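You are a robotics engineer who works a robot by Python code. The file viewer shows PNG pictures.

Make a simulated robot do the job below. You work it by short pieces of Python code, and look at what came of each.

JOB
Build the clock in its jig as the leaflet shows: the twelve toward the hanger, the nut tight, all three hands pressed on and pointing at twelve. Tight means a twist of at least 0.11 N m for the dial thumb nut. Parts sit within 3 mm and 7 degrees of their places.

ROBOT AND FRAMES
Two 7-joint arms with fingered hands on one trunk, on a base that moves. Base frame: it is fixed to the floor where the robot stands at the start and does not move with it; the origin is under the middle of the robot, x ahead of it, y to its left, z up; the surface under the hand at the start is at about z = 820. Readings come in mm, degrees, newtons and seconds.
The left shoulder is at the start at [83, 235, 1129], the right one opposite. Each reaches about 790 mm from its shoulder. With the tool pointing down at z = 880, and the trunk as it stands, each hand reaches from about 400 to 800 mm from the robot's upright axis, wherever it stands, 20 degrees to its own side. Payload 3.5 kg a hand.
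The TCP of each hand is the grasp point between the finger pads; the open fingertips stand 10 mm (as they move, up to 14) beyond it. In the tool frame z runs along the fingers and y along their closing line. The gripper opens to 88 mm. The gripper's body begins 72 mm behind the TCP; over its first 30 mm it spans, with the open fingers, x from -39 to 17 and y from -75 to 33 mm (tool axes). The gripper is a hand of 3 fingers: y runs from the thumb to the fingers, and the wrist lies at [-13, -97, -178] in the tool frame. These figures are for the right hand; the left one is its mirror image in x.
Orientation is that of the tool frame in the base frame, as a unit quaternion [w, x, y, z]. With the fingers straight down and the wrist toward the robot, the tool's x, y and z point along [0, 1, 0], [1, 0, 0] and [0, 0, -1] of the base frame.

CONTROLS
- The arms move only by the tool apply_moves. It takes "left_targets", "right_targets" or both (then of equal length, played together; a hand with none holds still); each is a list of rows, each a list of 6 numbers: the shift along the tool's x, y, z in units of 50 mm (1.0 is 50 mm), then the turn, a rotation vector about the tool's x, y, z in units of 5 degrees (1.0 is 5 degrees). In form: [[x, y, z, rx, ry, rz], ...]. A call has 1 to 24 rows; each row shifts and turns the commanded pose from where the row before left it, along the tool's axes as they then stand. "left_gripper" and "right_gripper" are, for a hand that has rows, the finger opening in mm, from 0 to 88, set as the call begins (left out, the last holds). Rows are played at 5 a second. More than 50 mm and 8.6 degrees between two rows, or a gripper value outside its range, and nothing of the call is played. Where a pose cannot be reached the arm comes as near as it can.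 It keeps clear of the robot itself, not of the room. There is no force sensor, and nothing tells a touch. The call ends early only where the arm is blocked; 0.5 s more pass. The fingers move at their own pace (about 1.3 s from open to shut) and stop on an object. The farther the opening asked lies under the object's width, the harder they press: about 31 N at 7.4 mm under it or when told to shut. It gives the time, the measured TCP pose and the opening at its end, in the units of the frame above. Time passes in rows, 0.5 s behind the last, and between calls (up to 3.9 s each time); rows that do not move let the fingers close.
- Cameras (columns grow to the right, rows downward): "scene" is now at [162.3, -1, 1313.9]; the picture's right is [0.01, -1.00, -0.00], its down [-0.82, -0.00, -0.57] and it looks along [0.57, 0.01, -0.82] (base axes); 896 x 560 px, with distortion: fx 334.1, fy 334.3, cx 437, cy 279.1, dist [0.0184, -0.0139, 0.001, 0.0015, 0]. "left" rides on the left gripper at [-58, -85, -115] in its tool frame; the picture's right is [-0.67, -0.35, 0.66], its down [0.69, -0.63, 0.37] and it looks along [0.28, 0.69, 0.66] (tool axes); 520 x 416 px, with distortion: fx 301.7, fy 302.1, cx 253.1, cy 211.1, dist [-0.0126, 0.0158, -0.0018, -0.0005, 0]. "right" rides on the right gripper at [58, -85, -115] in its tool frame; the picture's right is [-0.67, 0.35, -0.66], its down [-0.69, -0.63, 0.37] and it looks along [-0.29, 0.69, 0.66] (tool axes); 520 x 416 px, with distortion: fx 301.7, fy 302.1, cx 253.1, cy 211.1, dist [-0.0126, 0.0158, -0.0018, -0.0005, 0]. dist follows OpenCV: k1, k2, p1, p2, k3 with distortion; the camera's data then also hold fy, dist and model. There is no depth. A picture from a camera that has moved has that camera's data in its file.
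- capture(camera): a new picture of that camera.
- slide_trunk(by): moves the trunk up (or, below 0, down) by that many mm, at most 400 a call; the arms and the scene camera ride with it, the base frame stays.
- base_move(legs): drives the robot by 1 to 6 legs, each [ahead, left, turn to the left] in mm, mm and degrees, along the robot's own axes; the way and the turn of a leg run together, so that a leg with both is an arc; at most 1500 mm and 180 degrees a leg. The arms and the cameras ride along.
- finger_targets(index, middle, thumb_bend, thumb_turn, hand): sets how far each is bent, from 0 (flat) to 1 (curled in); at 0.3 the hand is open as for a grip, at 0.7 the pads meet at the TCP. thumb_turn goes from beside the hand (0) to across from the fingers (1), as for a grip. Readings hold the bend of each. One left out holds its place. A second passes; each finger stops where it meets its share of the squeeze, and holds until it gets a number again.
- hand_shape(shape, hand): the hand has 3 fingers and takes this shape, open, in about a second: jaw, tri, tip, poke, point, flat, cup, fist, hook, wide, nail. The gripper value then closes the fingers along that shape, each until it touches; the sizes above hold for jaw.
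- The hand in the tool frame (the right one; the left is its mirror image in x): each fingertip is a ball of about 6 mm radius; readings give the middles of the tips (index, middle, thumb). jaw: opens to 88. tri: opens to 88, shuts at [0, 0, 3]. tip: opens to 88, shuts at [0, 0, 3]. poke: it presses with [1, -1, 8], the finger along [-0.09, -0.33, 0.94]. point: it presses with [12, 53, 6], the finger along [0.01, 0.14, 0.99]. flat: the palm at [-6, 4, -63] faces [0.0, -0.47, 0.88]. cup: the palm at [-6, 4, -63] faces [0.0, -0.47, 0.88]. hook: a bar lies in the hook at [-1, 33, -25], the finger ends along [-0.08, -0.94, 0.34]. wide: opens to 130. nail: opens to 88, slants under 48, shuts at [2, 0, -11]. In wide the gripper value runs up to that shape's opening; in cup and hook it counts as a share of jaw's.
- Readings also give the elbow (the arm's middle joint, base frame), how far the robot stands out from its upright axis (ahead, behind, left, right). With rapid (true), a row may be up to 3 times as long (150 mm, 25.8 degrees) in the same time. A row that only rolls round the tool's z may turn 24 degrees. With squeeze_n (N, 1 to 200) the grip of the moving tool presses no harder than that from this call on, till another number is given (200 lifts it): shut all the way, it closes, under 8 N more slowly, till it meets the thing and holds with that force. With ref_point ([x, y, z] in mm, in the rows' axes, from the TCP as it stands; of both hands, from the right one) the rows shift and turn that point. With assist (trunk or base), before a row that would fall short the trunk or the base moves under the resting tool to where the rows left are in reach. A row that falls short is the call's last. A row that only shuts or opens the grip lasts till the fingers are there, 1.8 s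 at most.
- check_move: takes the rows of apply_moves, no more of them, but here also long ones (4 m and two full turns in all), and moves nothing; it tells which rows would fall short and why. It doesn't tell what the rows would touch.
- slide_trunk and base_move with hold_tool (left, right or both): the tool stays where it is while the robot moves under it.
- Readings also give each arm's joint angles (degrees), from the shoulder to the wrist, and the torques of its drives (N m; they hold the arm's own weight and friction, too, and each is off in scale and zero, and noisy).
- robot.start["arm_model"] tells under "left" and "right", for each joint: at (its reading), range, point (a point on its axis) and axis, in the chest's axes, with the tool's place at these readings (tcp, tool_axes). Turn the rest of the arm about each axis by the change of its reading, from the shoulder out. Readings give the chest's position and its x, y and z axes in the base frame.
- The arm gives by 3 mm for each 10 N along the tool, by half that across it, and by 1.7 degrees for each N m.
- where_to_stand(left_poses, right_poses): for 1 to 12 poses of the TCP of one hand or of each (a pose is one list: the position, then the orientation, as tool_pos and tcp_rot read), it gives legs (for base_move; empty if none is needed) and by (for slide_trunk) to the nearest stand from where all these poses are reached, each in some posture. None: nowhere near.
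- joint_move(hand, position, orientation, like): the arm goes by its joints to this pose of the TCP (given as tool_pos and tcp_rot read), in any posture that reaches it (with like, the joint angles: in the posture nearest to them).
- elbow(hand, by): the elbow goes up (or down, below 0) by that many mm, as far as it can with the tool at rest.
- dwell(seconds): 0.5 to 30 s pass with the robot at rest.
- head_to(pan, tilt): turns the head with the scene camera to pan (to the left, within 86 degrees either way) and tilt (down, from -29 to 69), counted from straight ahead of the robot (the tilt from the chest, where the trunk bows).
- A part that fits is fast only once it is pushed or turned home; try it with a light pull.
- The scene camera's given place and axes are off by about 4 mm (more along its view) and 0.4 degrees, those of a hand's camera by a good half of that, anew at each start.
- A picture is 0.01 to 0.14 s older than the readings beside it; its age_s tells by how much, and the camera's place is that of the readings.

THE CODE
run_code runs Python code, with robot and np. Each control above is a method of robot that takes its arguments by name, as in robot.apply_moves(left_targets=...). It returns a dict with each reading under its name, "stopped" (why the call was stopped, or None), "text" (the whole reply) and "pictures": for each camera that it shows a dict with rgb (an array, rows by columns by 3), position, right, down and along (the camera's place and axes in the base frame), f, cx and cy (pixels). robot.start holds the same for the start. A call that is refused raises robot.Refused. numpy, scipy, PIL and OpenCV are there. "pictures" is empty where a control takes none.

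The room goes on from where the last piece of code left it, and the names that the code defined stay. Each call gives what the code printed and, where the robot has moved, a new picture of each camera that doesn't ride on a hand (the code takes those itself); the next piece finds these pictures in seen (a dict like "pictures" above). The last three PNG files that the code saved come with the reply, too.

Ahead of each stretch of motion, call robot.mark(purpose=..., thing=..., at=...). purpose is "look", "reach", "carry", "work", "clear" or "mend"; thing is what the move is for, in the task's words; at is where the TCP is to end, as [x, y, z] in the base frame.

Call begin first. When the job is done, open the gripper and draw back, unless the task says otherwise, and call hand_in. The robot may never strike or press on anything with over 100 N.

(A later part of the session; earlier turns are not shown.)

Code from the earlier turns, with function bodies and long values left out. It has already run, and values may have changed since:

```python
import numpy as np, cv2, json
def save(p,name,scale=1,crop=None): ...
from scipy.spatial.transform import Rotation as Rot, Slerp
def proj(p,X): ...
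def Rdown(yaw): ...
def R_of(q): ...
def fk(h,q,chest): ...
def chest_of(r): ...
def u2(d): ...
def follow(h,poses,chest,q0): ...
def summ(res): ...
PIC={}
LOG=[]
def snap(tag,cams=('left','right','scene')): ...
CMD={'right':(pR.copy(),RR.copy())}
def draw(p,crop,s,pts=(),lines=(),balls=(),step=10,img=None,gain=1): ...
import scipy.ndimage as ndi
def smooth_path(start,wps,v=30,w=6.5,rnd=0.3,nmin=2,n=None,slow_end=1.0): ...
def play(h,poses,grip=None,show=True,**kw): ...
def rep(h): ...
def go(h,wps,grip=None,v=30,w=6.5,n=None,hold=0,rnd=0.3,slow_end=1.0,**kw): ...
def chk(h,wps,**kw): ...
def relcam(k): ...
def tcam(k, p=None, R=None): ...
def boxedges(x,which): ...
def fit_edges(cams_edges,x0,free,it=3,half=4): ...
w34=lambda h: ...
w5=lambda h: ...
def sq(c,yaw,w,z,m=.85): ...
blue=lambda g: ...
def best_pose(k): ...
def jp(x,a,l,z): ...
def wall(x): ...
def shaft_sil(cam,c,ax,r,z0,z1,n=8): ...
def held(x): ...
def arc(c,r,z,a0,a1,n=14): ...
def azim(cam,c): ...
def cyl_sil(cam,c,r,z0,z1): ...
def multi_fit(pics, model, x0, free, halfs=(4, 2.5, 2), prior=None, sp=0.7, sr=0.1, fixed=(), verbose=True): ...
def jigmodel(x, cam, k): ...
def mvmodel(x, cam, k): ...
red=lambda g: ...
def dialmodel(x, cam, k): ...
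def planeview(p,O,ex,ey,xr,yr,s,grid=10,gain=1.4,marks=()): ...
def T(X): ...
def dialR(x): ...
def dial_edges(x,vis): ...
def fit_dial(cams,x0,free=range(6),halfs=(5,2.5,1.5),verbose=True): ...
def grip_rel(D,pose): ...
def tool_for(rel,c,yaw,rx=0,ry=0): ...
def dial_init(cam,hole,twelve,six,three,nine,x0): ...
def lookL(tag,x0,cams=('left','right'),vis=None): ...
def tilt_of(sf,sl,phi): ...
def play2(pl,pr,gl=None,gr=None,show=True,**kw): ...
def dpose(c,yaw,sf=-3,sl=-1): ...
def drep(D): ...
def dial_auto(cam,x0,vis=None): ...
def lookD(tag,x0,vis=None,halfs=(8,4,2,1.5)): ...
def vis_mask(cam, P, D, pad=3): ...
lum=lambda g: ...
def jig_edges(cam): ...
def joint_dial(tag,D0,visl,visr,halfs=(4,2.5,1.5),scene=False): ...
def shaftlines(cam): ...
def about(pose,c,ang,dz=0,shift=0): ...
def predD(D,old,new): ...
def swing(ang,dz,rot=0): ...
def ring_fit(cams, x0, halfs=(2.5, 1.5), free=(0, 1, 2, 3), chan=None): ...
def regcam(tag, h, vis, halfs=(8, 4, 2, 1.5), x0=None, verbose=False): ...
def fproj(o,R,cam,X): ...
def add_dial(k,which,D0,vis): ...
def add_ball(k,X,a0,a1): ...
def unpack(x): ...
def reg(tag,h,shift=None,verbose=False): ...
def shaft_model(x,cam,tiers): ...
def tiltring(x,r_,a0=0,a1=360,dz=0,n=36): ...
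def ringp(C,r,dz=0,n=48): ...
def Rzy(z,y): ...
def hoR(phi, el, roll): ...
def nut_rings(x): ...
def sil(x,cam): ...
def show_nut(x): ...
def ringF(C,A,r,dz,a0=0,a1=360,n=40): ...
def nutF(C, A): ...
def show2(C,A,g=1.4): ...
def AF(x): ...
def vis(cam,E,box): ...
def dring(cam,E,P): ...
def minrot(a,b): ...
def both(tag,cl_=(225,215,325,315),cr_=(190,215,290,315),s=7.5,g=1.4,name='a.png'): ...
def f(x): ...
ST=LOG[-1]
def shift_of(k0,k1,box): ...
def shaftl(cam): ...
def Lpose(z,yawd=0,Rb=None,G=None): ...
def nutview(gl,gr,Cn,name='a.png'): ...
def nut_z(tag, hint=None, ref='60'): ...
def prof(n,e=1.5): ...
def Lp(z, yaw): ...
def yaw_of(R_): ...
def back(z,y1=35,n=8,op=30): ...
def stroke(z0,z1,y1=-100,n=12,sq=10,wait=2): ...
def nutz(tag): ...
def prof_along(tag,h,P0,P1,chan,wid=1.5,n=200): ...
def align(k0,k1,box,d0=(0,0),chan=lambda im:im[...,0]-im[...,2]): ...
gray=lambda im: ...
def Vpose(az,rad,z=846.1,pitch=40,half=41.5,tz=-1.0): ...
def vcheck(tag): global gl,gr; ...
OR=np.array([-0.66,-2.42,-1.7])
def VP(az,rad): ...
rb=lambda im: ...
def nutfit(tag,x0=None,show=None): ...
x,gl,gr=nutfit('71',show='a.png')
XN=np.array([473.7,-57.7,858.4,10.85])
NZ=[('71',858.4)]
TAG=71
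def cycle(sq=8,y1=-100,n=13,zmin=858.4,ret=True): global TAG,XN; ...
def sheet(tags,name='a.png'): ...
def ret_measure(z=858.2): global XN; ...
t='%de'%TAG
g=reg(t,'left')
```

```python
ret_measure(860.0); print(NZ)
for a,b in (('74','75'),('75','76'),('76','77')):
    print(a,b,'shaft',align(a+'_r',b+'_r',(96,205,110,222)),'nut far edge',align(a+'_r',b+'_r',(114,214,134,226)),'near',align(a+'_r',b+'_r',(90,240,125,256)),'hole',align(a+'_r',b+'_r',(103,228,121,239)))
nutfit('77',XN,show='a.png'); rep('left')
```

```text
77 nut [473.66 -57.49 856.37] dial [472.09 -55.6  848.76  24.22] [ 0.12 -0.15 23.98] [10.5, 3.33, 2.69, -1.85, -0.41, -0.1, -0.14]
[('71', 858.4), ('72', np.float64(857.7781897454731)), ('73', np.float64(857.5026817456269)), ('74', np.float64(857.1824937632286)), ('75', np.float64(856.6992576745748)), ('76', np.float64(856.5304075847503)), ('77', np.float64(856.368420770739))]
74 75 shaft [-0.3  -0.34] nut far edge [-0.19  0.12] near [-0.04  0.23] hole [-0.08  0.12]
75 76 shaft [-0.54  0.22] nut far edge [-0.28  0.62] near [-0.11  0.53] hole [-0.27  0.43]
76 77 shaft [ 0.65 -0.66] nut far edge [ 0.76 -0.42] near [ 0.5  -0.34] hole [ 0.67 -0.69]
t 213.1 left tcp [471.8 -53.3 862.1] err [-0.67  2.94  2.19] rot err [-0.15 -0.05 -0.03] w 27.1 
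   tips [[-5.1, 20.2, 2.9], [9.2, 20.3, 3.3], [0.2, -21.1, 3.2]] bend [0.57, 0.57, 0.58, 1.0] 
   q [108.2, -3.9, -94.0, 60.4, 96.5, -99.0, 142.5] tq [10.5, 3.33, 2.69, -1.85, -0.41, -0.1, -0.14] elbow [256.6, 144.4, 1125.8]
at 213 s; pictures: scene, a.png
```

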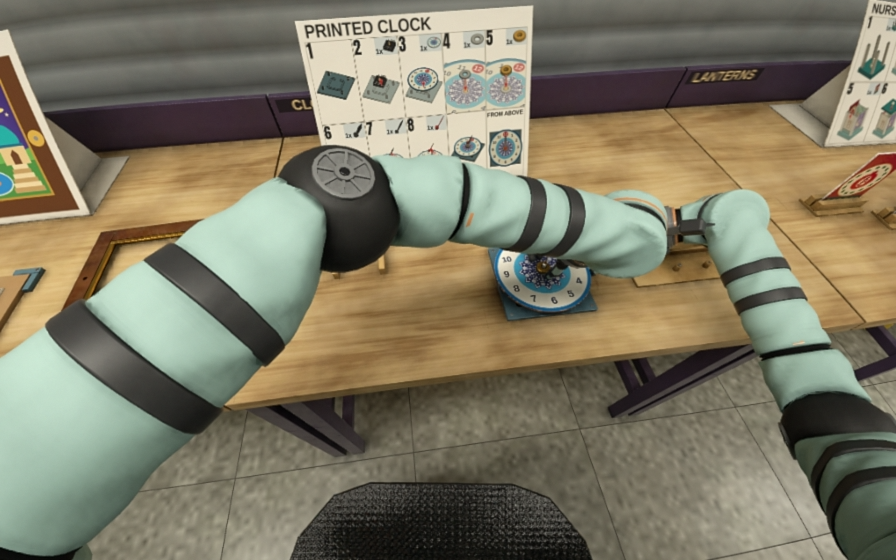

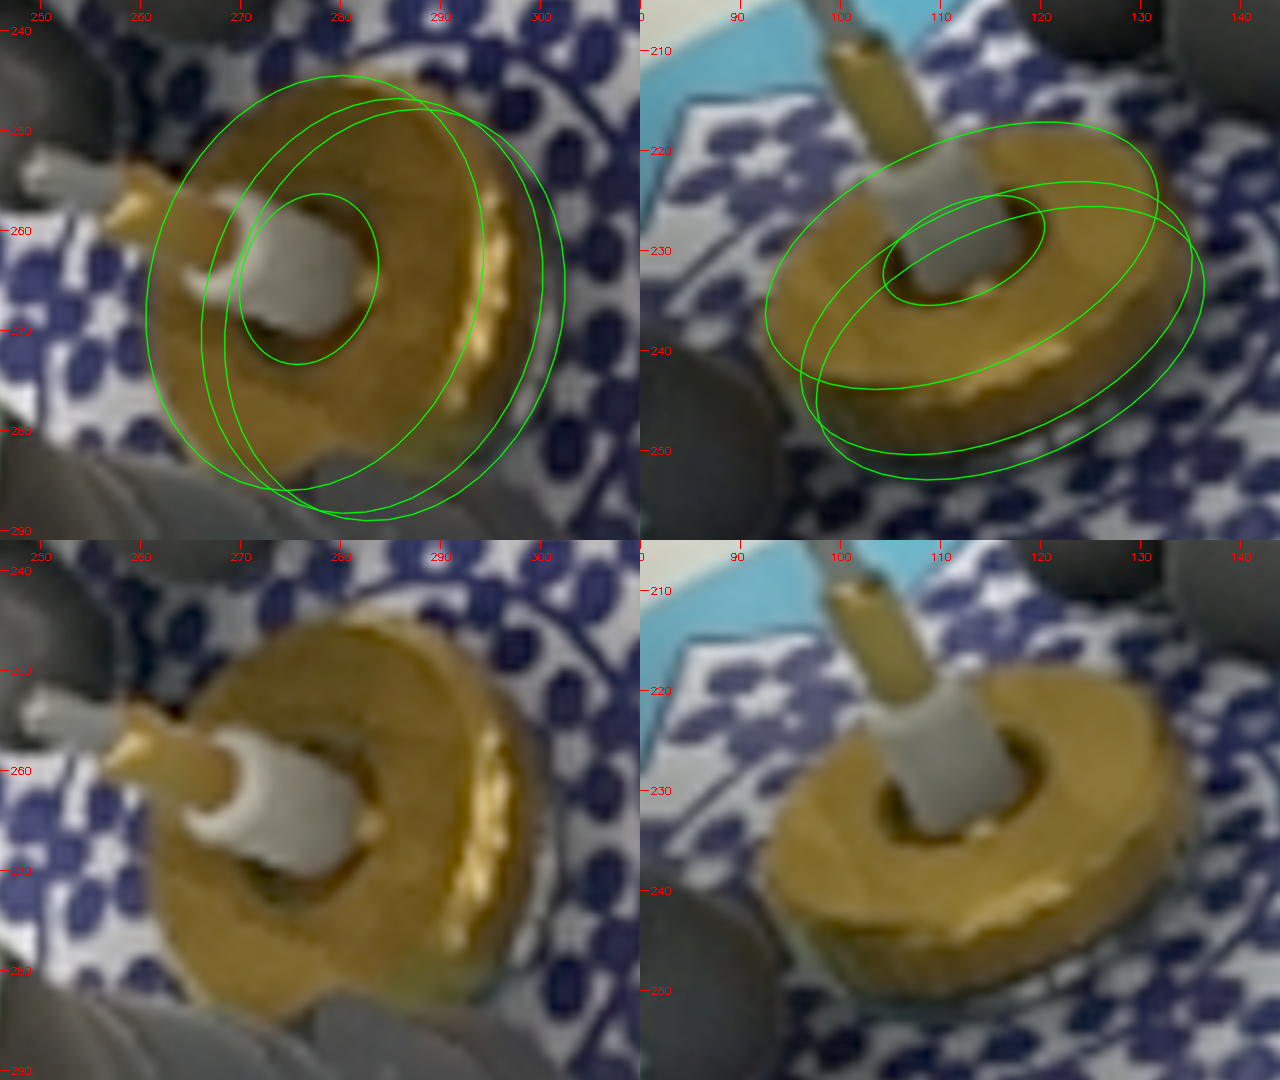

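```python
gl=reg('77','left'); pt,Rt=gl['tool']; OL=pt-CMD['left'][0]; print(OL,yaw_of(Rt))
NC=np.r_[XN[:2],0]
def Lt(z,yaw,tilt=-2.5):   # z: height of the ball centres
    R_=Rdown(yaw)@Rot.from_rotvec(np.radians([tilt,0,0])).as_matrix(); return (NC+[0,0,z]-R_@np.array([1.2,-0.3,2.85])-OL,R_)
robot.mark(purpose='work',thing='dial thumb nut',at=list(Lt(854.6,-10)[0]))
go('left',[Lt(854.7,35)],n=4)
def lcheck(tag,name='a.png'):
    global gl,gr
    snap(tag,('left','right')); gl=reg(tag,'left'); gr=reg(tag,'right'); pt,Rt=gl['tool']; tl=[pt+Rt@np.array(t) for t in ST['left_fingertips']]
    print('off',pt-CMD['left'][0],'yaw',yaw_of(Rt),'dial',gl['D'][5],gr['D'][5],[(float(t[2].round(1)),float(np.linalg.norm(t[:2]-NC[:2]).round(1))) for t in tl])
    L_=[ringp(XN,10.9),ringp(XN,11,-5)]
    save(np.vstack([np.hstack([draw(gl,(225,215,325,315),7,gain=1.5,**kw)[:600],draw(gr,(55,190,165,276),7,gain=1.7,**kw)[:600]]) for kw in(dict(lines=L_,balls=[(t,5.8) for t in tl]),{})]),name,1)
lcheck('78')
```

```text
[1.26 0.29 0.75] 34.823075581152764
t 214.1 left tcp [471.6 -56.3 857.9] err [-1.63  2.37  1.09] rot err [-0.23  0.14 -0.28] w 27.2 
   tips [[-5.1, 20.2, 2.9], [9.2, 20.3, 3.3], [1.2, -21.1, 3.3]] bend [0.57, 0.57, 0.58, 1.0] 
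   q [108.4, -5.3, -95.1, 59.7, 95.3, -99.4, 143.9] tq [8.31, 3.04, 2.07, -1.5, -0.26, 0.32, -0.15] elbow [251.7, 138.9, 1126.7]
off [0.61 0.1  2.22] yaw 34.66999151384073 dial 23.77820252813129 23.980569908226293 [(856.9, 20.8), (856.5, 21.6), (854.9, 21.4)]
at 214 s; pictures: scene, a.png
```

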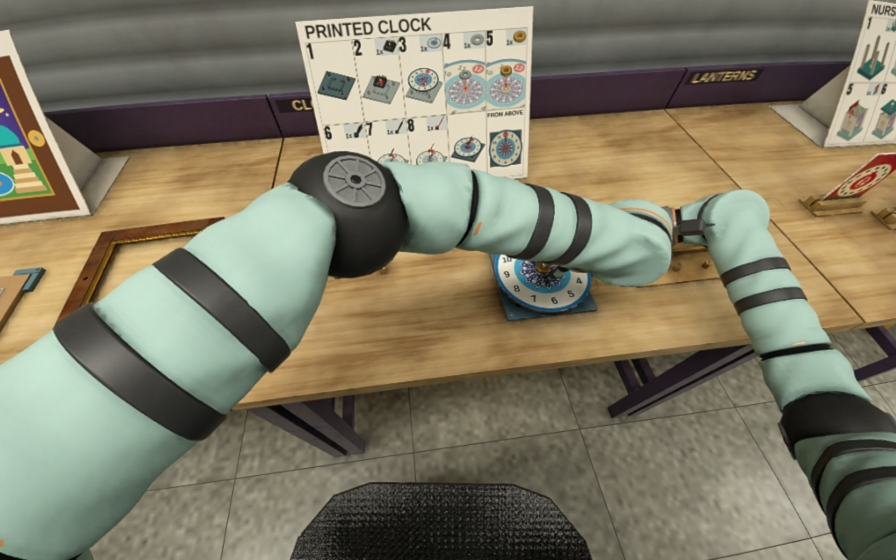

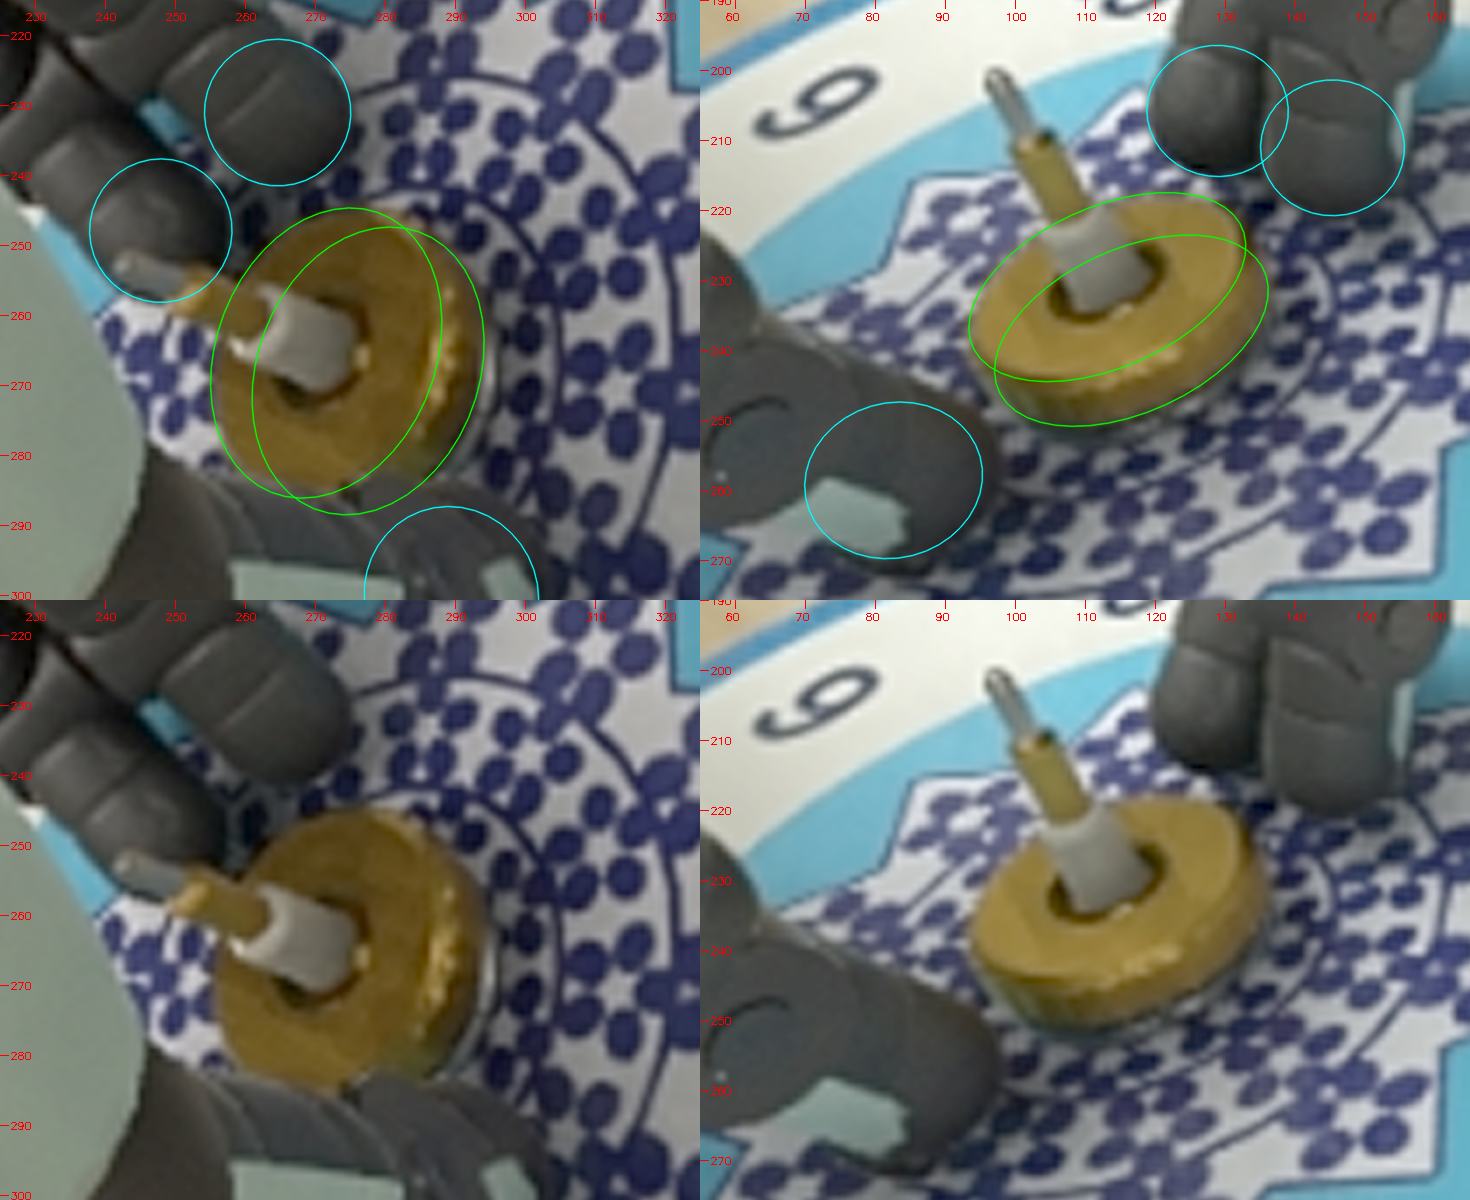

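```python
OL=np.array([0.8,0.15,0.75])
play('left',[Lt(854.7,35,-1.0),Lt(854.6,35,0.3)],show=False)
play('left',[Lt(854.6,35,0.3)]*3,grip=0,squeeze_n=15)
lcheck('79')
```

```text
t 216.3 left tcp [472.1 -57.5 858.6] err [-1.71  0.95  1.9 ] rot err [0.18 0.01 0.13] w 16.2 
   tips [[-4.9, 12.5, 2.8], [10.0, 12.7, 3.1], [-0.7, -15.5, 2.7]] bend [0.63, 0.63, 0.62, 1.0] 
   q [107.8, -5.1, -93.9, 58.3, 96.4, -98.9, 141.6] tq [9.24, 3.56, 2.02, -1.42, -0.18, -0.1, -0.11] elbow [251.4, 141.1, 1124.8]
off [ 1.1  -0.24  1.36] yaw 34.950965085490864 dial 23.936382285852766 24.018552061838697 [(855.2, 14.4), (854.9, 15.5), (855.4, 15.4)]
at 216 s; pictures: scene, a.png
```

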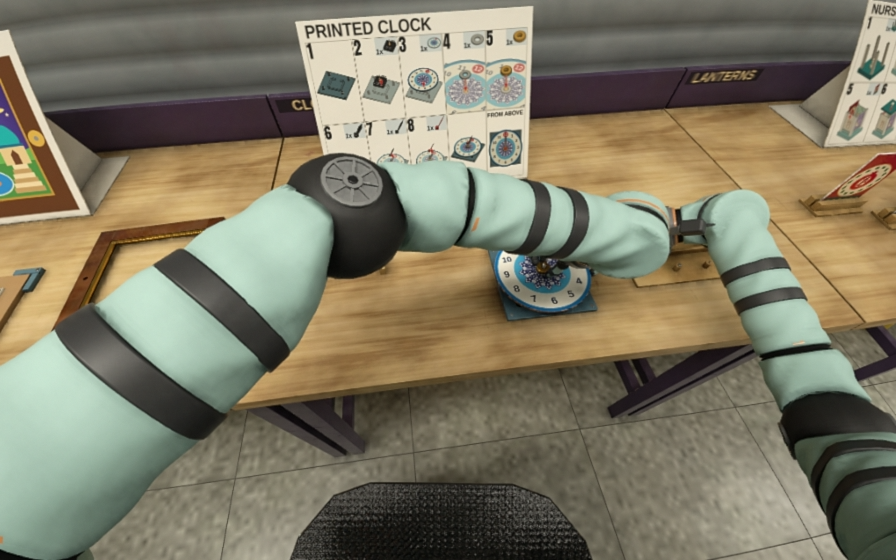

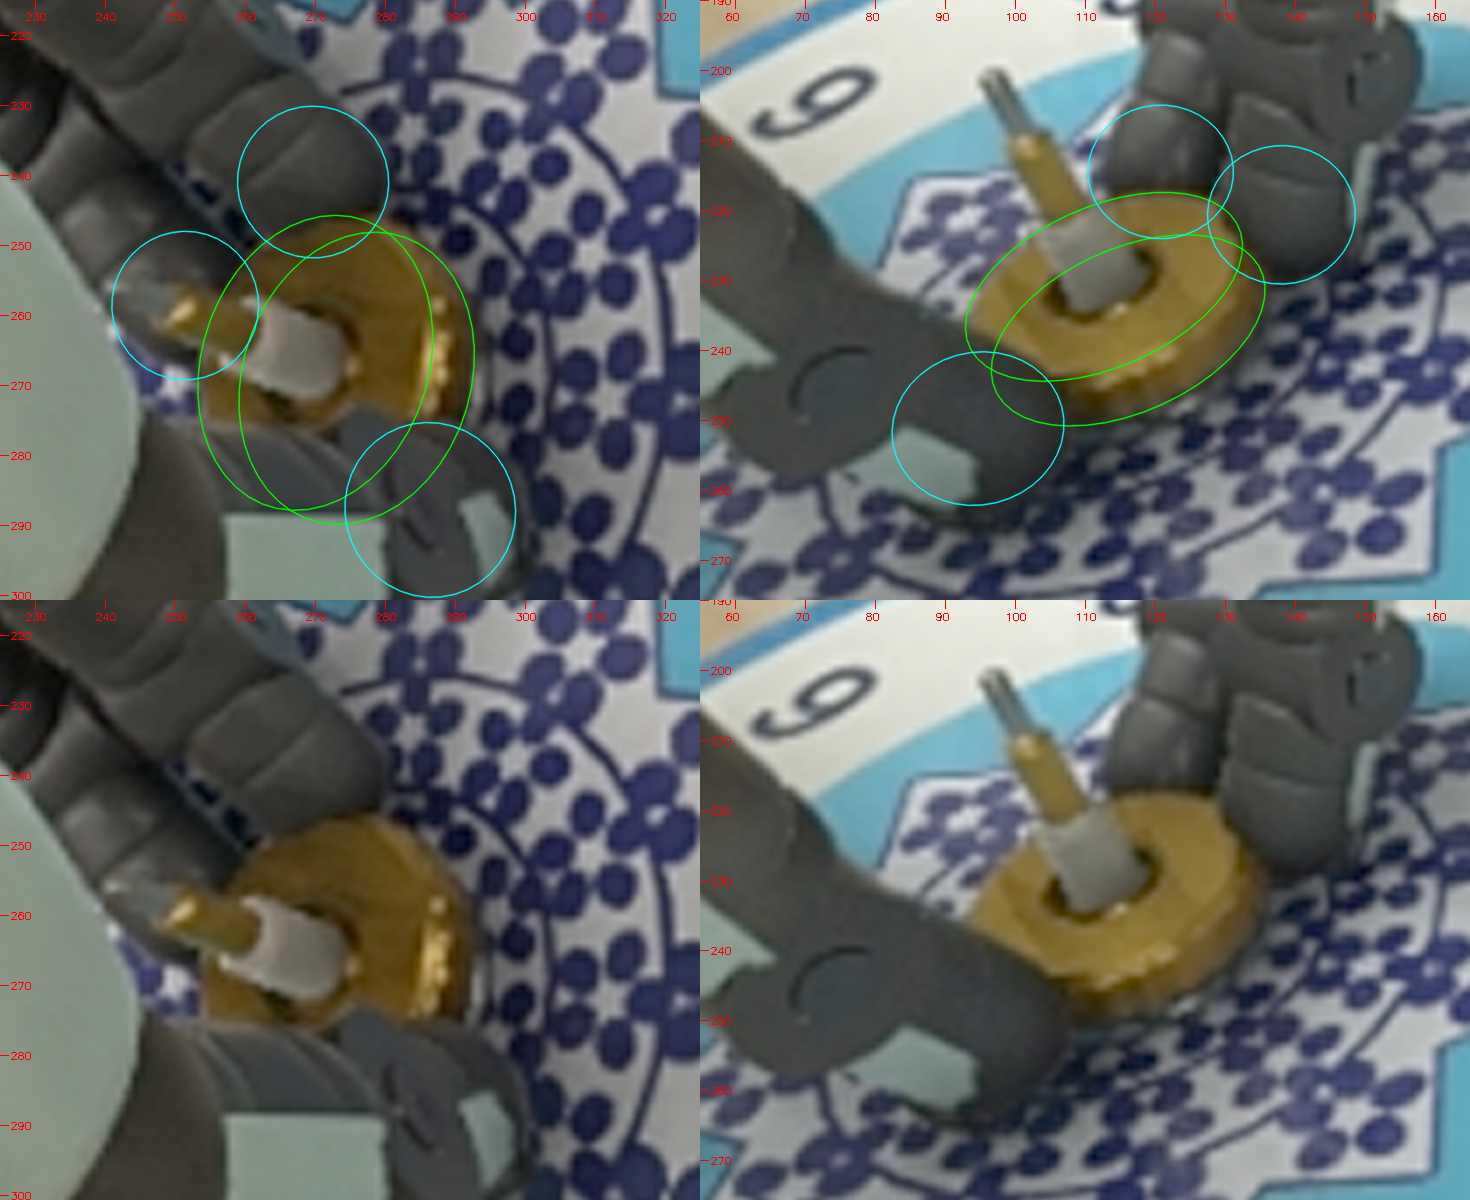

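```python
p_,R_,P_,A_=fk('left',ST['left_joint angles'],chest_of(ST)); d=p_-P_[6]; print('j7 axis',A_[6],'tcp off axis (tool)',R_.T@(d-A_[6]*(d@A_[6])))
play('left',[Lt(854.6-.5*s,35-20*s,0.3) for s in prof(6)])
lcheck('80')
```

```text
j7 axis [-0.49 -0.34  0.8 ] tcp off axis (tool) [-12.68 -23.62  17.8 ]
t 218.0 left tcp [472.1 -58.8 859. ] err [-1.37 -0.08  2.8 ] rot err [ 0.13 -0.04 -0.05] w 13.8 
   tips [[-5.6, 12.0, 2.5], [10.5, 11.8, 2.1], [-5.1, -9.3, 0.9]] bend [0.65, 0.65, 0.64, 0.99] 
   q [105.7, 2.5, -92.6, 70.1, 84.3, -87.2, 124.9] tq [7.86, 4.08, 1.42, -0.81, 0.65, -0.62, -0.44] elbow [260.3, 179.4, 1128.2]
off [ 1.16 -1.41  1.87] yaw 15.107169022993155 dial 22.7792020250459 23.946679322978067 [(855.5, 14.8), (855.9, 14.3), (857.2, 12.0)]
at 218 s; pictures: scene, a.png
```

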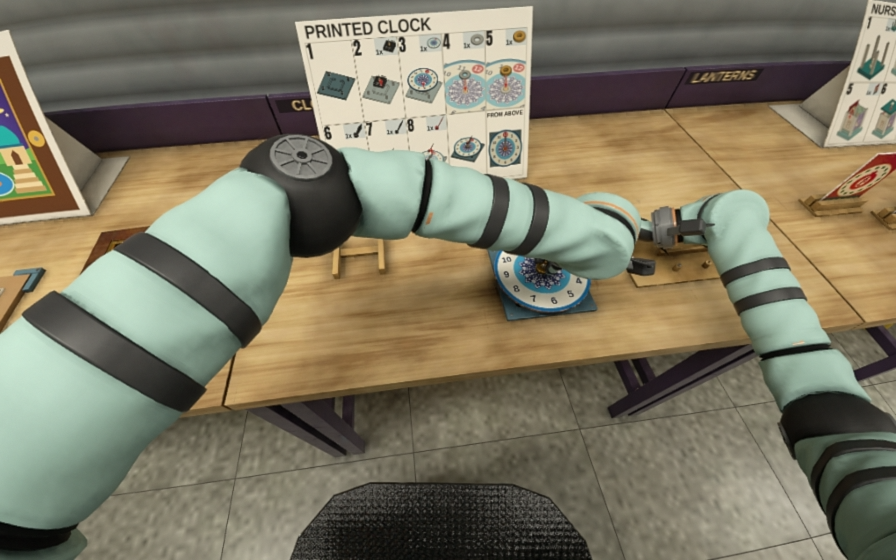

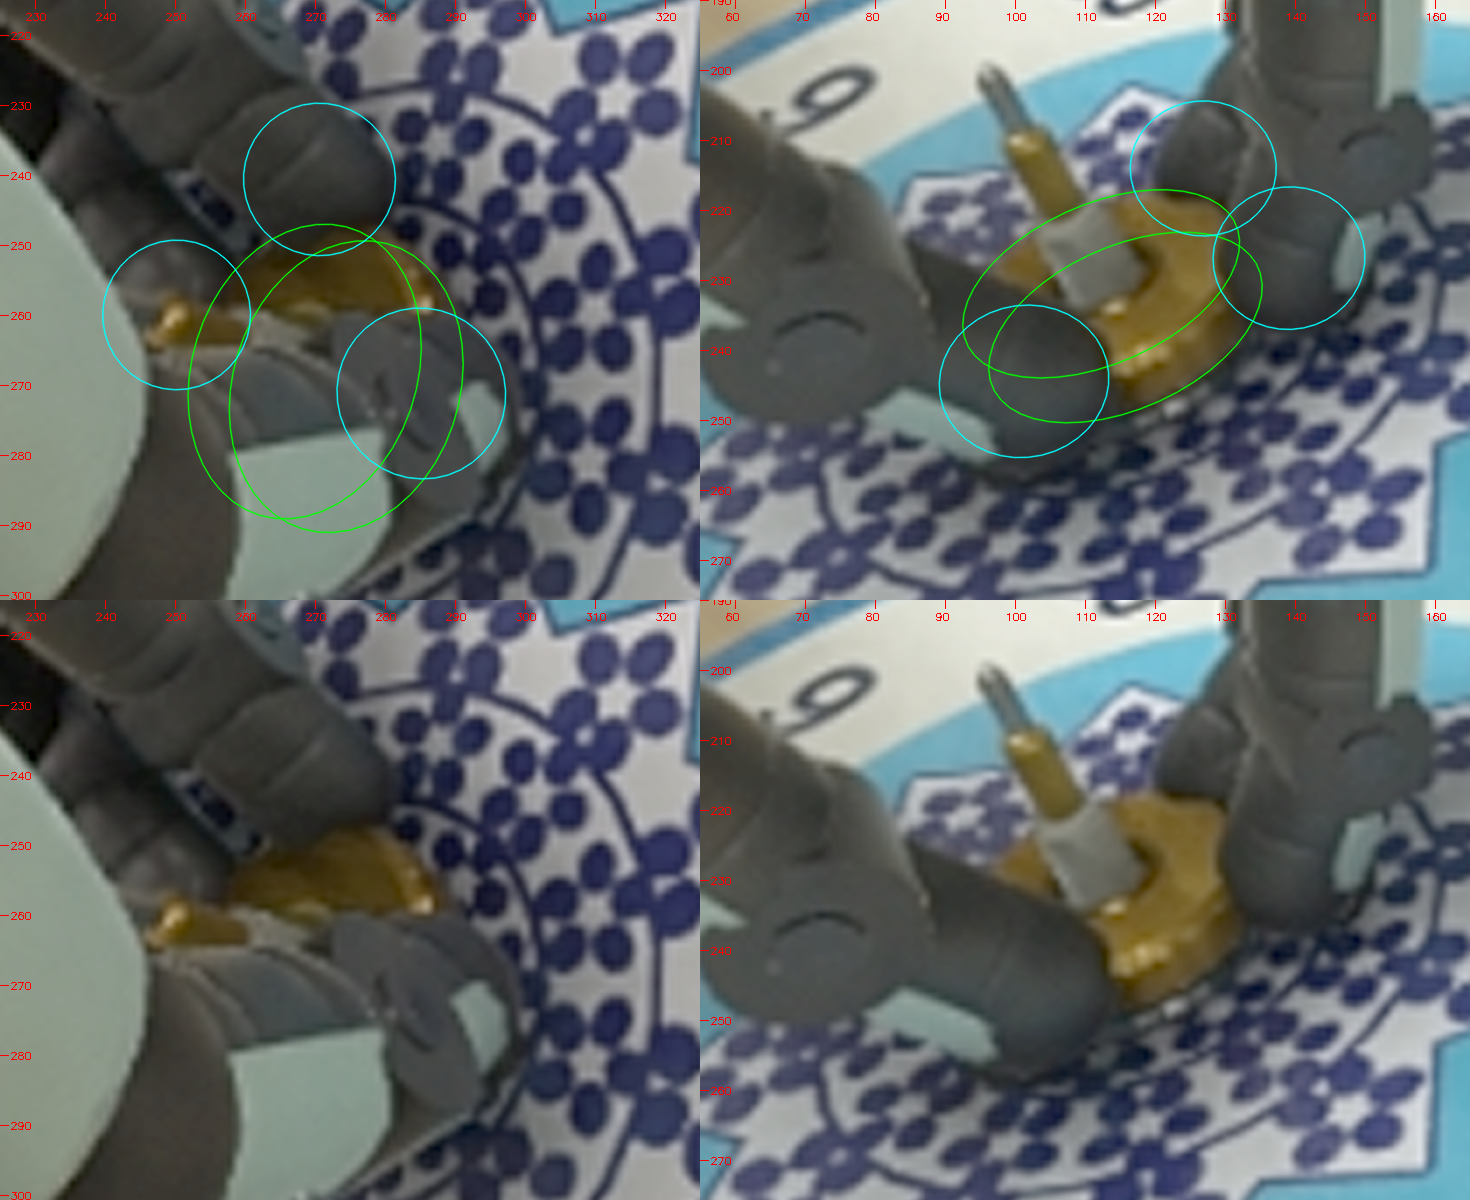

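```python
S80=ST
play('left',[CMD['left']]*2,grip=28); S81=ST
lcheck('81')
def wrench(h,Sa,Sb,C,sig=np.array([.35,.35,.25,.2,.08,.08,.025])):
    q=Sa[h+'_joint angles']; p_,R_,P_,A_=fk(h,q,chest_of(Sa)); C=p_+(C-np.array(Sa[h+'_tool_pos']))
    J=np.array([np.r_[np.cross(A_[i],(C-P_[i])/1000),A_[i]] for i in range(7)])
    d=np.array(Sa[h+'_joint torques'])-(np.array(Sb[h+'_joint torques']) if isinstance(Sb,dict) else Sb)
    pri=np.diag(1/np.array([20,20,20,.06,.06,1.])); M=np.r_[J/sig[:,None],pri]; w=np.linalg.lstsq(M,np.r_[d/sig,np.zeros(6)],rcond=None)[0]
    return w,np.sqrt(np.diag(np.linalg.inv(M.T@M))),d-J@w
print(wrench('left',S80,S81,np.array([471.8,-56.,855])))
```

```text
t 219.7 left tcp [473.3 -57.6 858.4] err [-0.17  1.12  2.2 ] rot err [ 0.13 -0.04 -0.05] w 29.0 
   tips [[-4.4, 21.7, 2.9], [8.7, 18.7, 3.5], [-0.3, -20.5, 2.6]] bend [0.55, 0.58, 0.57, 1.0] 
   q [105.6, 2.4, -92.7, 70.1, 84.4, -87.2, 124.9] tq [8.81, 2.84, 2.15, -1.23, 0.11, 0.02, -0.24] elbow [260.3, 179.4, 1128.2]
off [ 0.35 -0.69  1.85] yaw 15.090906755517754 dial 22.342251273456124 23.981172950318214 [(855.1, 22.3), (854.5, 19.6), (855.5, 21.0)]
(array([-4.33,  4.69,  1.22, -0.02,  0.01, -0.01]), array([0.64, 0.48, 0.73, 0.06, 0.06, 0.05]), array([-0.24,  0.35,  0.19,  0.02,  0.01,  0.03, -0.  ]))
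at 220 s; pictures: scene, a.png
```

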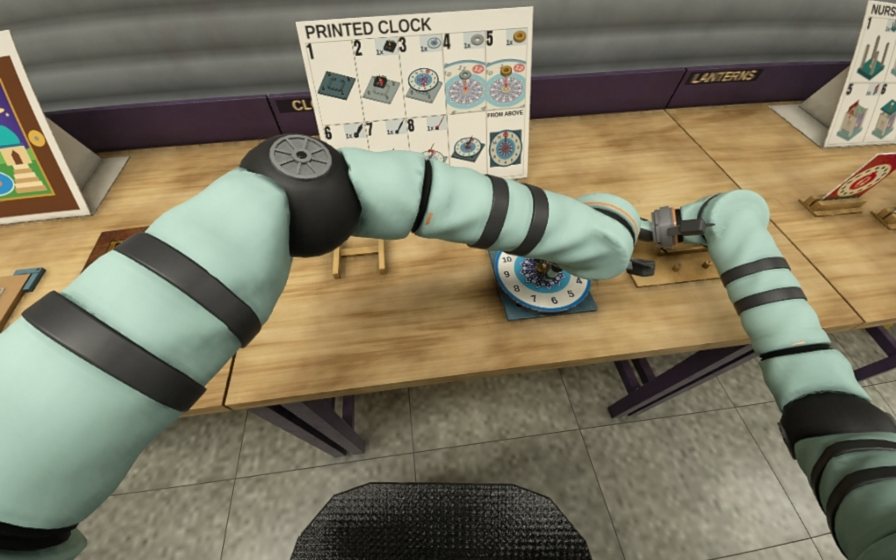

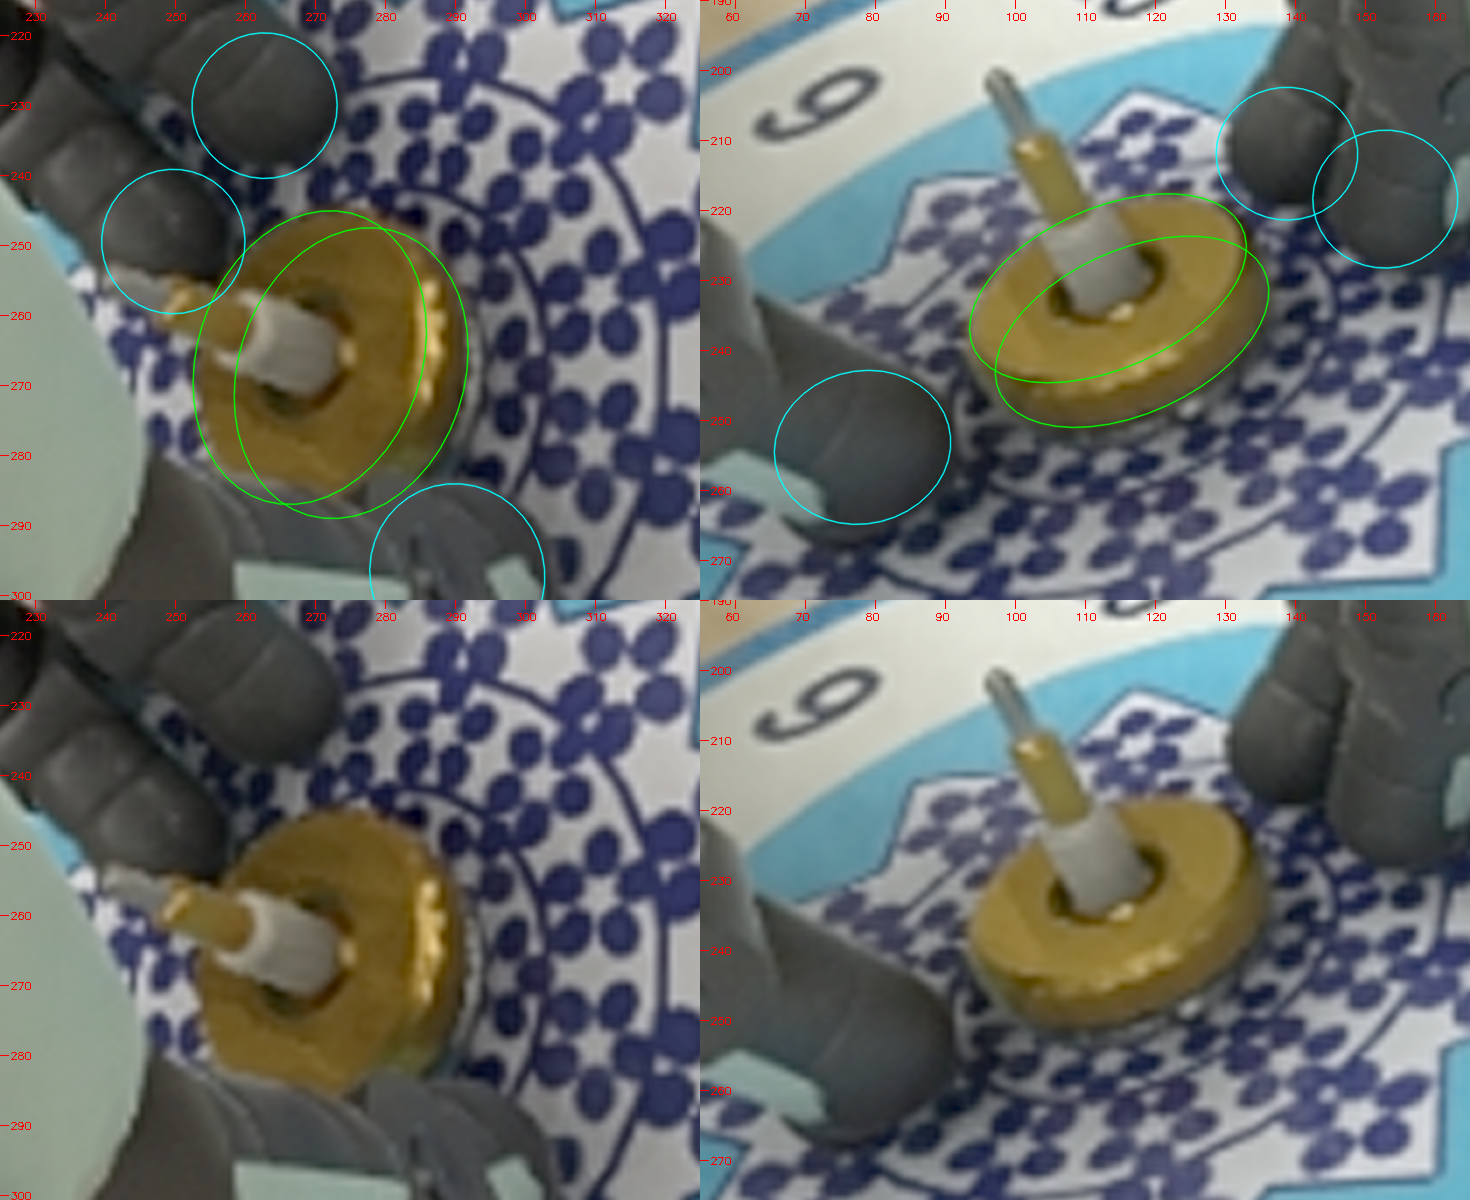

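```python
def twist(s,h='left',G=np.array([1.5,0,3.])):
    q=s[h+'_joint angles']; p_,R_,P_,A_=fk(h,q,chest_of(s)); C=p_+R_@G; tau=np.array(s[h+'_joint torques'])
    J=np.array([np.cross(A_[i],(C-P_[i])/1000) for i in range(4,7)])
    u,sv,vt=np.linalg.svd(J); c_=u[:,2]; k=c_@A_[4:7,2]
    return c_@tau[4:]/k,c_/k,sv
for s in LOG:
    if s['t']>128:
        T,c_,sv=twist(s); print(s['t'],'yaw %.0f'%yaw_of(R_of(s['left_tcp_rot'])),'w',s['left_gripper_width'],'T %.3f'%T,c_.round(2),s['left_joint torques'],'thumb',s['left_fingertips'][2])
print(sv)
```

```text
128.3 yaw 20 w 14.2 T -0.268 [ 0.19 -0.25  1.26] [10.62, 1.37, 3.12, 1.24, -0.47, 0.1, -0.12] thumb [0.7, -14.0, 1.6]
130.2 yaw 20 w 12.7 T -0.401 [ 0.19 -0.24  1.25] [10.57, 1.39, 3.12, 1.01, -0.58, 0.13, -0.21] thumb [-1.0, -14.6, 2.5]
130.8 yaw 20 w 12.7 T -0.236 [ 0.19 -0.24  1.25] [10.21, 2.02, 2.59, 1.26, -0.38, -0.09, -0.15] thumb [-1.0, -14.6, 2.5]
131.5 yaw 20 w 13.0 T -0.391 [ 0.18 -0.24  1.25] [9.18, 0.91, 2.88, 0.71, -0.28, 0.22, -0.23] thumb [-1.0, -14.6, 2.5]
135.1 yaw -95 w 14.8 T -0.204 [-0.21  0.16  1.12] [12.05, 1.94, 2.07, 1.46, -0.03, 0.65, -0.28] thumb [-1.7, -12.9, 2.0]
138.2 yaw 35 w 30.8 T -0.241 [ 0.21 -0.21  1.22] [10.07, 2.34, 2.64, -0.49, -0.45, -0.13, -0.14] thumb [0.3, -21.5, 1.2]
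142.1 yaw -100 w 16.3 T -0.086 [-0.19  0.18  1.1 ] [12.18, 2.08, 1.93, 1.42, -0.03, 0.53, -0.17] thumb [-0.7, -16.2, 2.3]
145.2 yaw 35 w 29.7 T -0.213 [ 0.21 -0.19  1.2 ] [10.49, 3.97, 2.71, -1.36, -0.36, -0.03, -0.12] thumb [0.0, -21.6, 1.8]
149.0 yaw -100 w 15.6 T -0.119 [-0.19  0.18  1.09] [12.21, 3.46, 2.13, 0.5, -0.31, 0.47, -0.24] thumb [-0.8, -15.6, 1.4]
152.1 yaw 35 w 28.0 T -0.263 [ 0.21 -0.19  1.19] [10.62, 3.2, 2.53, -1.49, -0.37, -0.15, -0.18] thumb [0.4, -20.8, 2.3]
156.5 yaw -100 w 15.9 T -0.185 [-0.19  0.18  1.09] [12.21, 3.39, 2.26, 0.4, -0.23, 0.37, -0.27] thumb [0.5, -14.5, 1.8]
159.5 yaw 35 w 26.6 T -0.214 [ 0.21 -0.19  1.19] [10.68, 3.76, 2.24, -1.71, -0.44, -0.1, -0.12] thumb [-0.1, -21.0, 2.7]
163.6 yaw -100 w 14.4 T -0.079 [-0.19  0.18  1.1 ] [11.39, 2.98, 1.54, 1.21, 0.01, 0.12, -0.09] thumb [0.0, -16.5, 2.6]
166.7 yaw 35 w 27.9 T -0.267 [ 0.21 -0.19  1.19] [10.25, 3.43, 2.79, -1.88, -0.4, -0.16, -0.18] thumb [-0.2, -20.9, 3.0]
168.9 yaw 35 w 27.9 T -0.271 [ 0.21 -0.19  1.19] [10.15, 3.51, 2.23, -1.49, -0.46, -0.01, -0.15] thumb [-0.2, -20.9, 3.0]
170.0 yaw 35 w 27.9 T -0.186 [ 0.21 -0.19  1.19] [10.51, 3.55, 2.52, -1.4, -0.49, -0.05, -0.08] thumb [-0.2, -20.9, 3.0]
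171.7 yaw 35 w 27.9 T -0.258 [ 0.21 -0.19  1.19] [9.98, 4.14, 2.36, -1.77, -0.49, -0.05, -0.14] thumb [-0.2, -20.9, 3.0]
175.5 yaw -100 w 13.2 T -0.050 [-0.19  0.18  1.1 ] [12.15, 2.06, 1.88, 1.18, 0.13, 0.54, -0.11] thumb [0.0, -15.3, 2.4]
178.6 yaw 35 w 27.4 T -0.254 [ 0.2  -0.18  1.19] [10.39, 3.66, 2.6, -1.72, -0.45, -0.15, -0.16] thumb [-0.1, -20.9, 3.1]
182.5 yaw -100 w 14.5 T -0.070 [-0.19  0.18  1.09] [11.25, 3.35, 1.21, 0.97, -0.31, 0.07, -0.13] thumb [1.3, -15.4, 3.4]
185.6 yaw 35 w 28.0 T -0.285 [ 0.2  -0.18  1.19] [10.17, 3.63, 2.22, -2.2, -0.45, -0.11, -0.18] thumb [-0.4, -21.5, 3.5]
189.4 yaw -100 w 13.2 T -0.271 [-0.19  0.18  1.1 ] [10.57, 2.35, 1.3, 0.53, -0.05, -0.71, -0.14] thumb [0.8, -14.6, 1.8]
192.4 yaw 35 w 28.1 T -0.233 [ 0.2  -0.19  1.19] [10.47, 3.72, 2.1, -1.85, -0.41, -0.09, -0.14] thumb [-0.5, -20.9, 1.8]
196.3 yaw -100 w 17.0 T -0.062 [-0.19  0.18  1.1 ] [11.24, 3.35, 1.26, 0.78, -0.29, -0.35, -0.05] thumb [0.4, -15.9, 2.4]
199.4 yaw 35 w 29.4 T -0.155 [ 0.2  -0.18  1.18] [10.47, 3.82, 2.5, -1.58, -0.41, -0.13, -0.08] thumb [0.4, -20.0, 1.2]
203.2 yaw -100 w 15.3 T -0.107 [-0.19  0.18  1.1 ] [11.66, 2.04, 1.91, 1.34, 0.47, -0.03, -0.01] thumb [1.2, -14.4, 2.3]
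206.3 yaw 35 w 28.1 T -0.258 [ 0.21 -0.18  1.19] [9.98, 3.51, 2.38, -1.63, -0.43, -0.11, -0.16] thumb [-0.5, -21.1, 2.0]
210.3 yaw -100 w 13.3 T -0.065 [-0.19  0.18  1.1 ] [9.84, 2.47, 0.8, 1.42, -0.59, 0.04, -0.17] thumb [-0.3, -8.9, 0.4]
213.1 yaw 35 w 27.1 T -0.232 [ 0.2  -0.18  1.19] [10.5, 3.33, 2.69, -1.85, -0.41, -0.1, -0.14] thumb [0.2, -21.1, 3.2]
214.1 yaw 35 w 27.2 T -0.296 [ 0.21 -0.18  1.21] [8.31, 3.04, 2.07, -1.5, -0.26, 0.32, -0.15] thumb [1.2, -21.1, 3.3]
215.2 yaw 35 w 27.7 T -0.195 [ 0.2  -0.19  1.19] [8.86, 3.91, 2.12, -1.11, -0.06, 0.09, -0.14] thumb [-0.8, -21.3, 2.3]
216.3 yaw 35 w 16.2 T -0.148 [ 0.2  -0.19  1.19] [9.24, 3.56, 2.02, -1.42, -0.18, -0.1, -0.11] thumb [-0.7, -15.5, 2.7]
218.0 yaw 15 w 13.8 T -0.277 [ 0.17 -0.21  1.18] [7.86, 4.08, 1.42, -0.81, 0.65, -0.62, -0.44] thumb [-5.1, -9.3, 0.9]
219.7 yaw 15 w 29.0 T -0.267 [ 0.17 -0.21  1.17] [8.81, 2.84, 2.15, -1.23, 0.11, 0.02, -0.24] thumb [-0.3, -20.5, 2.6]
[0.23 0.15 0.  ]
at 220 s; pictures: none, as the robot has not moved
```

```python
def unwrap(tag,h='right',z0=851.0,z1=856.8,span=75,X=None):
    g=reg(tag,h); X=XN if X is None else X; az=azim(g,X)+180; A=np.radians(az+np.arange(-span,span,0.25)); Z=np.arange(z1,z0,-0.08)
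    P=np.array([[X[0]+11*np.cos(a),X[1]+11*np.sin(a),z] for z in Z for a in A]); uv=proj(g,P)
    im=np.asarray(g['rgb']).astype(np.float32); o=np.stack([ndi.map_coordinates(im[...,k],[uv[:,1],uv[:,0]],order=3) for k in range(3)],1).reshape(len(Z),len(A),3)
    return o
U={t:unwrap(t) for t in('74','75','76','77','78','79','80','81')}
ims=[]
for t,o in U.items():
    g=o.mean(2); hp=g-ndi.gaussian_filter1d(g,25,axis=1)
    ims.append(np.hstack([np.clip(255*(np.clip(o,0,255)/255)**.6,0,255),np.repeat(np.clip(128+hp*9,0,255)[...,None],3,2)])); ims.append(np.zeros((6,ims[-1].shape[1],3)))
save(np.vstack(ims).astype(np.uint8),'a.png',1.4)
for t,o in U.items():
    g=o.mean(2)[14:50].mean(0); g=np.log(g); g=g-ndi.gaussian_filter1d(g,30); a=np.radians(np.arange(-75,75,.25)); w=np.exp(-(a/.6)**2)
    sp=[abs((g*w*np.exp(1j*n*a)).sum()) for n in range(16,60)]; print(t,np.argsort(sp)[::-1][:5]+16,np.round(max(sp),2))
```

```text
74 [24 23 25 22 26] 2.83
75 [23 24 22 25 27] 5.05
76 [27 28 26 25 29] 5.33
77 [26 27 25 28 24] 9.31
78 [27 28 26 25 24] 6.1
79 [26 27 25 28 24] 11.06
80 [23 24 22 25 16] 11.95
81 [25 26 24 27 23] 10.11
at 220 s; pictures: a.png
```

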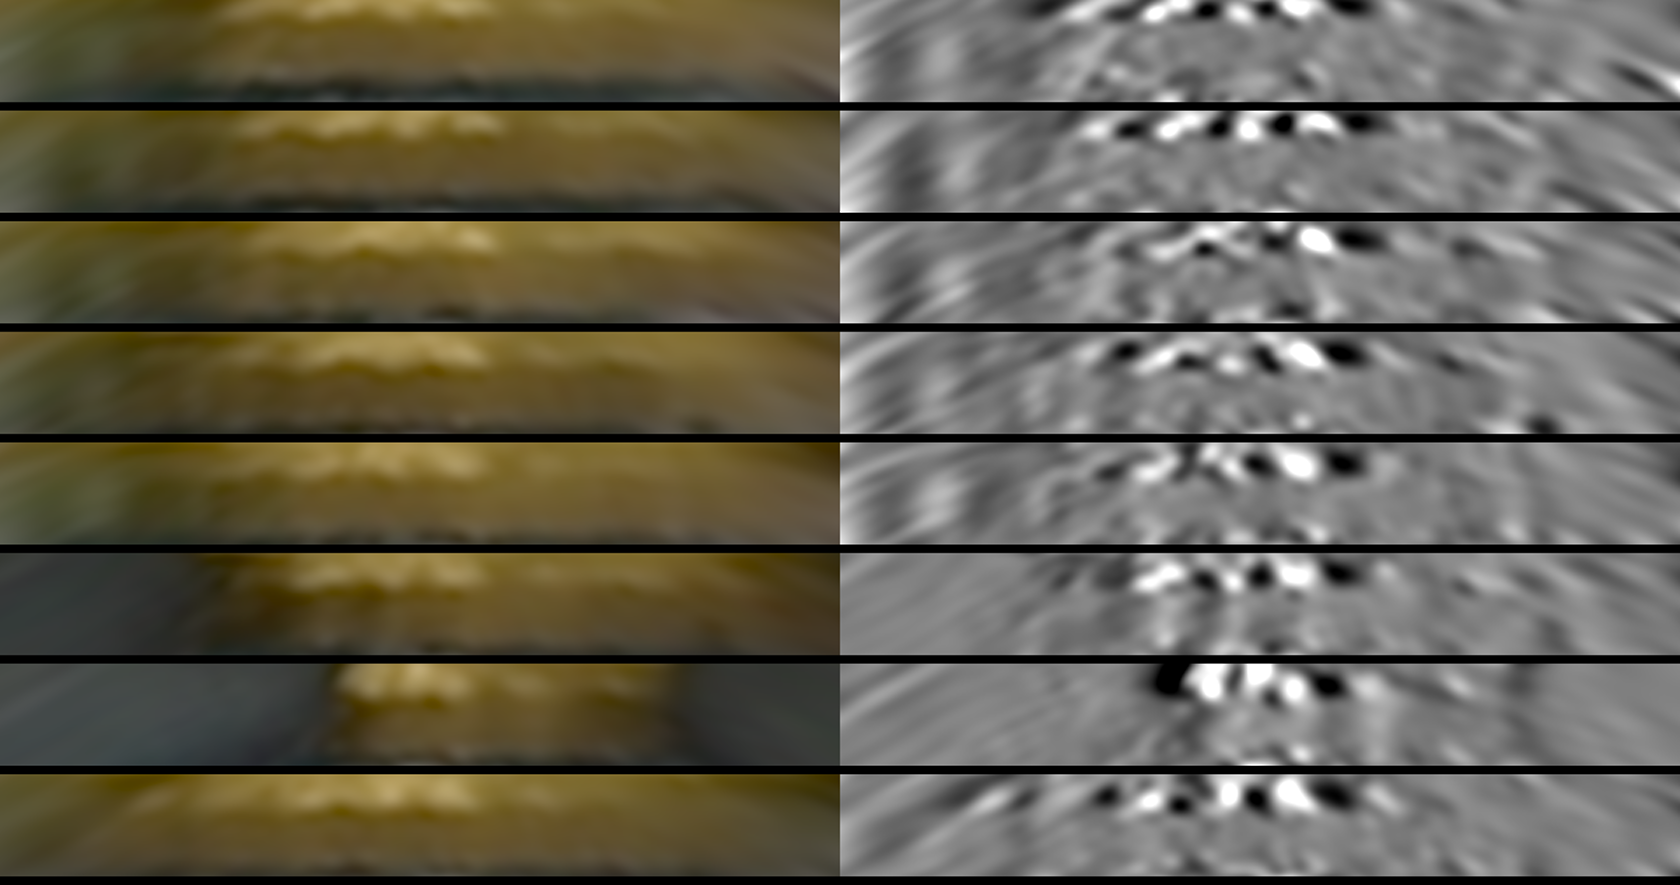

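```python
ch=chest_of(ST); qL=np.array(ST['left_joint angles']); qR=np.array(ST['right_joint angles'])
NA=np.array([471.9,-55.9,0]); tl_=tcam('81_l'); out=[]
for yaw in (-15,0,15):
  for pit in (0,12,24):
    for rol in (0,-12,12):
      R_=Rdown(yaw)@Rot.from_euler('xy',[-pit,rol],degrees=True).as_matrix()
      for az in (170,180):
        for el in (33,38):
          cp=NA+[0,0,862]+205*np.r_[u2(az)[:2]*np.cos(np.radians(el)),np.sin(np.radians(el))]; p_=cp-R_@tl_['position']
          uv=proj(tcam('81_l',p_,R_),NA+[0,0,855]).ravel(); r_=np.linalg.norm(p_[:2]-NA[:2])
          if 365<uv[0]<430 and 130<uv[1]<300 and r_>118 and p_[2]>860: out.append((np.degrees(Rot.from_matrix(R_@CMD['left'][1].T).magnitude()).round(),yaw,pit,rol,az,el,p_.round(),uv.round(),r_.round(),R_))
out.sort(key=lambda o:o[0])
for o in out[:14]: print(*o[:-1],summ(follow('left',[(o[6],o[-1])],ch,qL)))
def Tp(az,z=854.4,back=0,pitch=33,G=np.array([1.0,0,3.0]),C=None):
    R_=hoR(az+180,-pitch,0)[0]; C=np.r_[XN[:2],0] if C is None else C
    return (C+np.r_[u2(az)[:2],0]*back+[0,0,z]-R_@G-OR,R_)
for az in(-35,-45,-60,-75,-85):
    p_,R_=Tp(az); a=follow('right',smooth_path(CMD['right'],[(p_,R_)],n=4),ch,qR); print(az,summ(a),a[-1][0].round(),a[-1][4].round(),'cam',(p_+R_@[58,-85,-115]).round(),'wrist',(p_+R_@[-13,-97,-178]).round())
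```

```text
-35 (e0 m35 s0.40 z905) [  39.   31.   -3.   75.  129. -107.   27.] [ 279. -315.  905.] cam [ 481. -164.  968.] wrist [ 549. -226.  943.]
-45 (e0 m43 s0.41 z888) [ 33.  31.  -1.  84. 120. -96.  31.] [ 252. -329.  888.] cam [ 462. -163.  968.] wrist [ 518. -236.  943.]
-60 (e0 m45 s0.41 z870) [ 24.  31.   1.  97. 105. -81.  38.] [ 213. -347.  870.] cam [ 435. -156.  968.] wrist [ 470. -242.  943.]
-75 (e0 m35 s0.38 z858) [ 17.  30.  -0. 108.  86. -68.  50.] [ 177. -358.  858.] cam [ 410. -143.  968.] wrist [ 422. -234.  943.]
-85 (e0 m29 s0.36 z849) [ 13.  28.  -1. 115.  71. -63.  62.] [ 155. -356.  850.] cam [ 396. -130.  968.] wrist [ 392. -222.  943.]
at 220 s; pictures: none, as the robot has not moved
```

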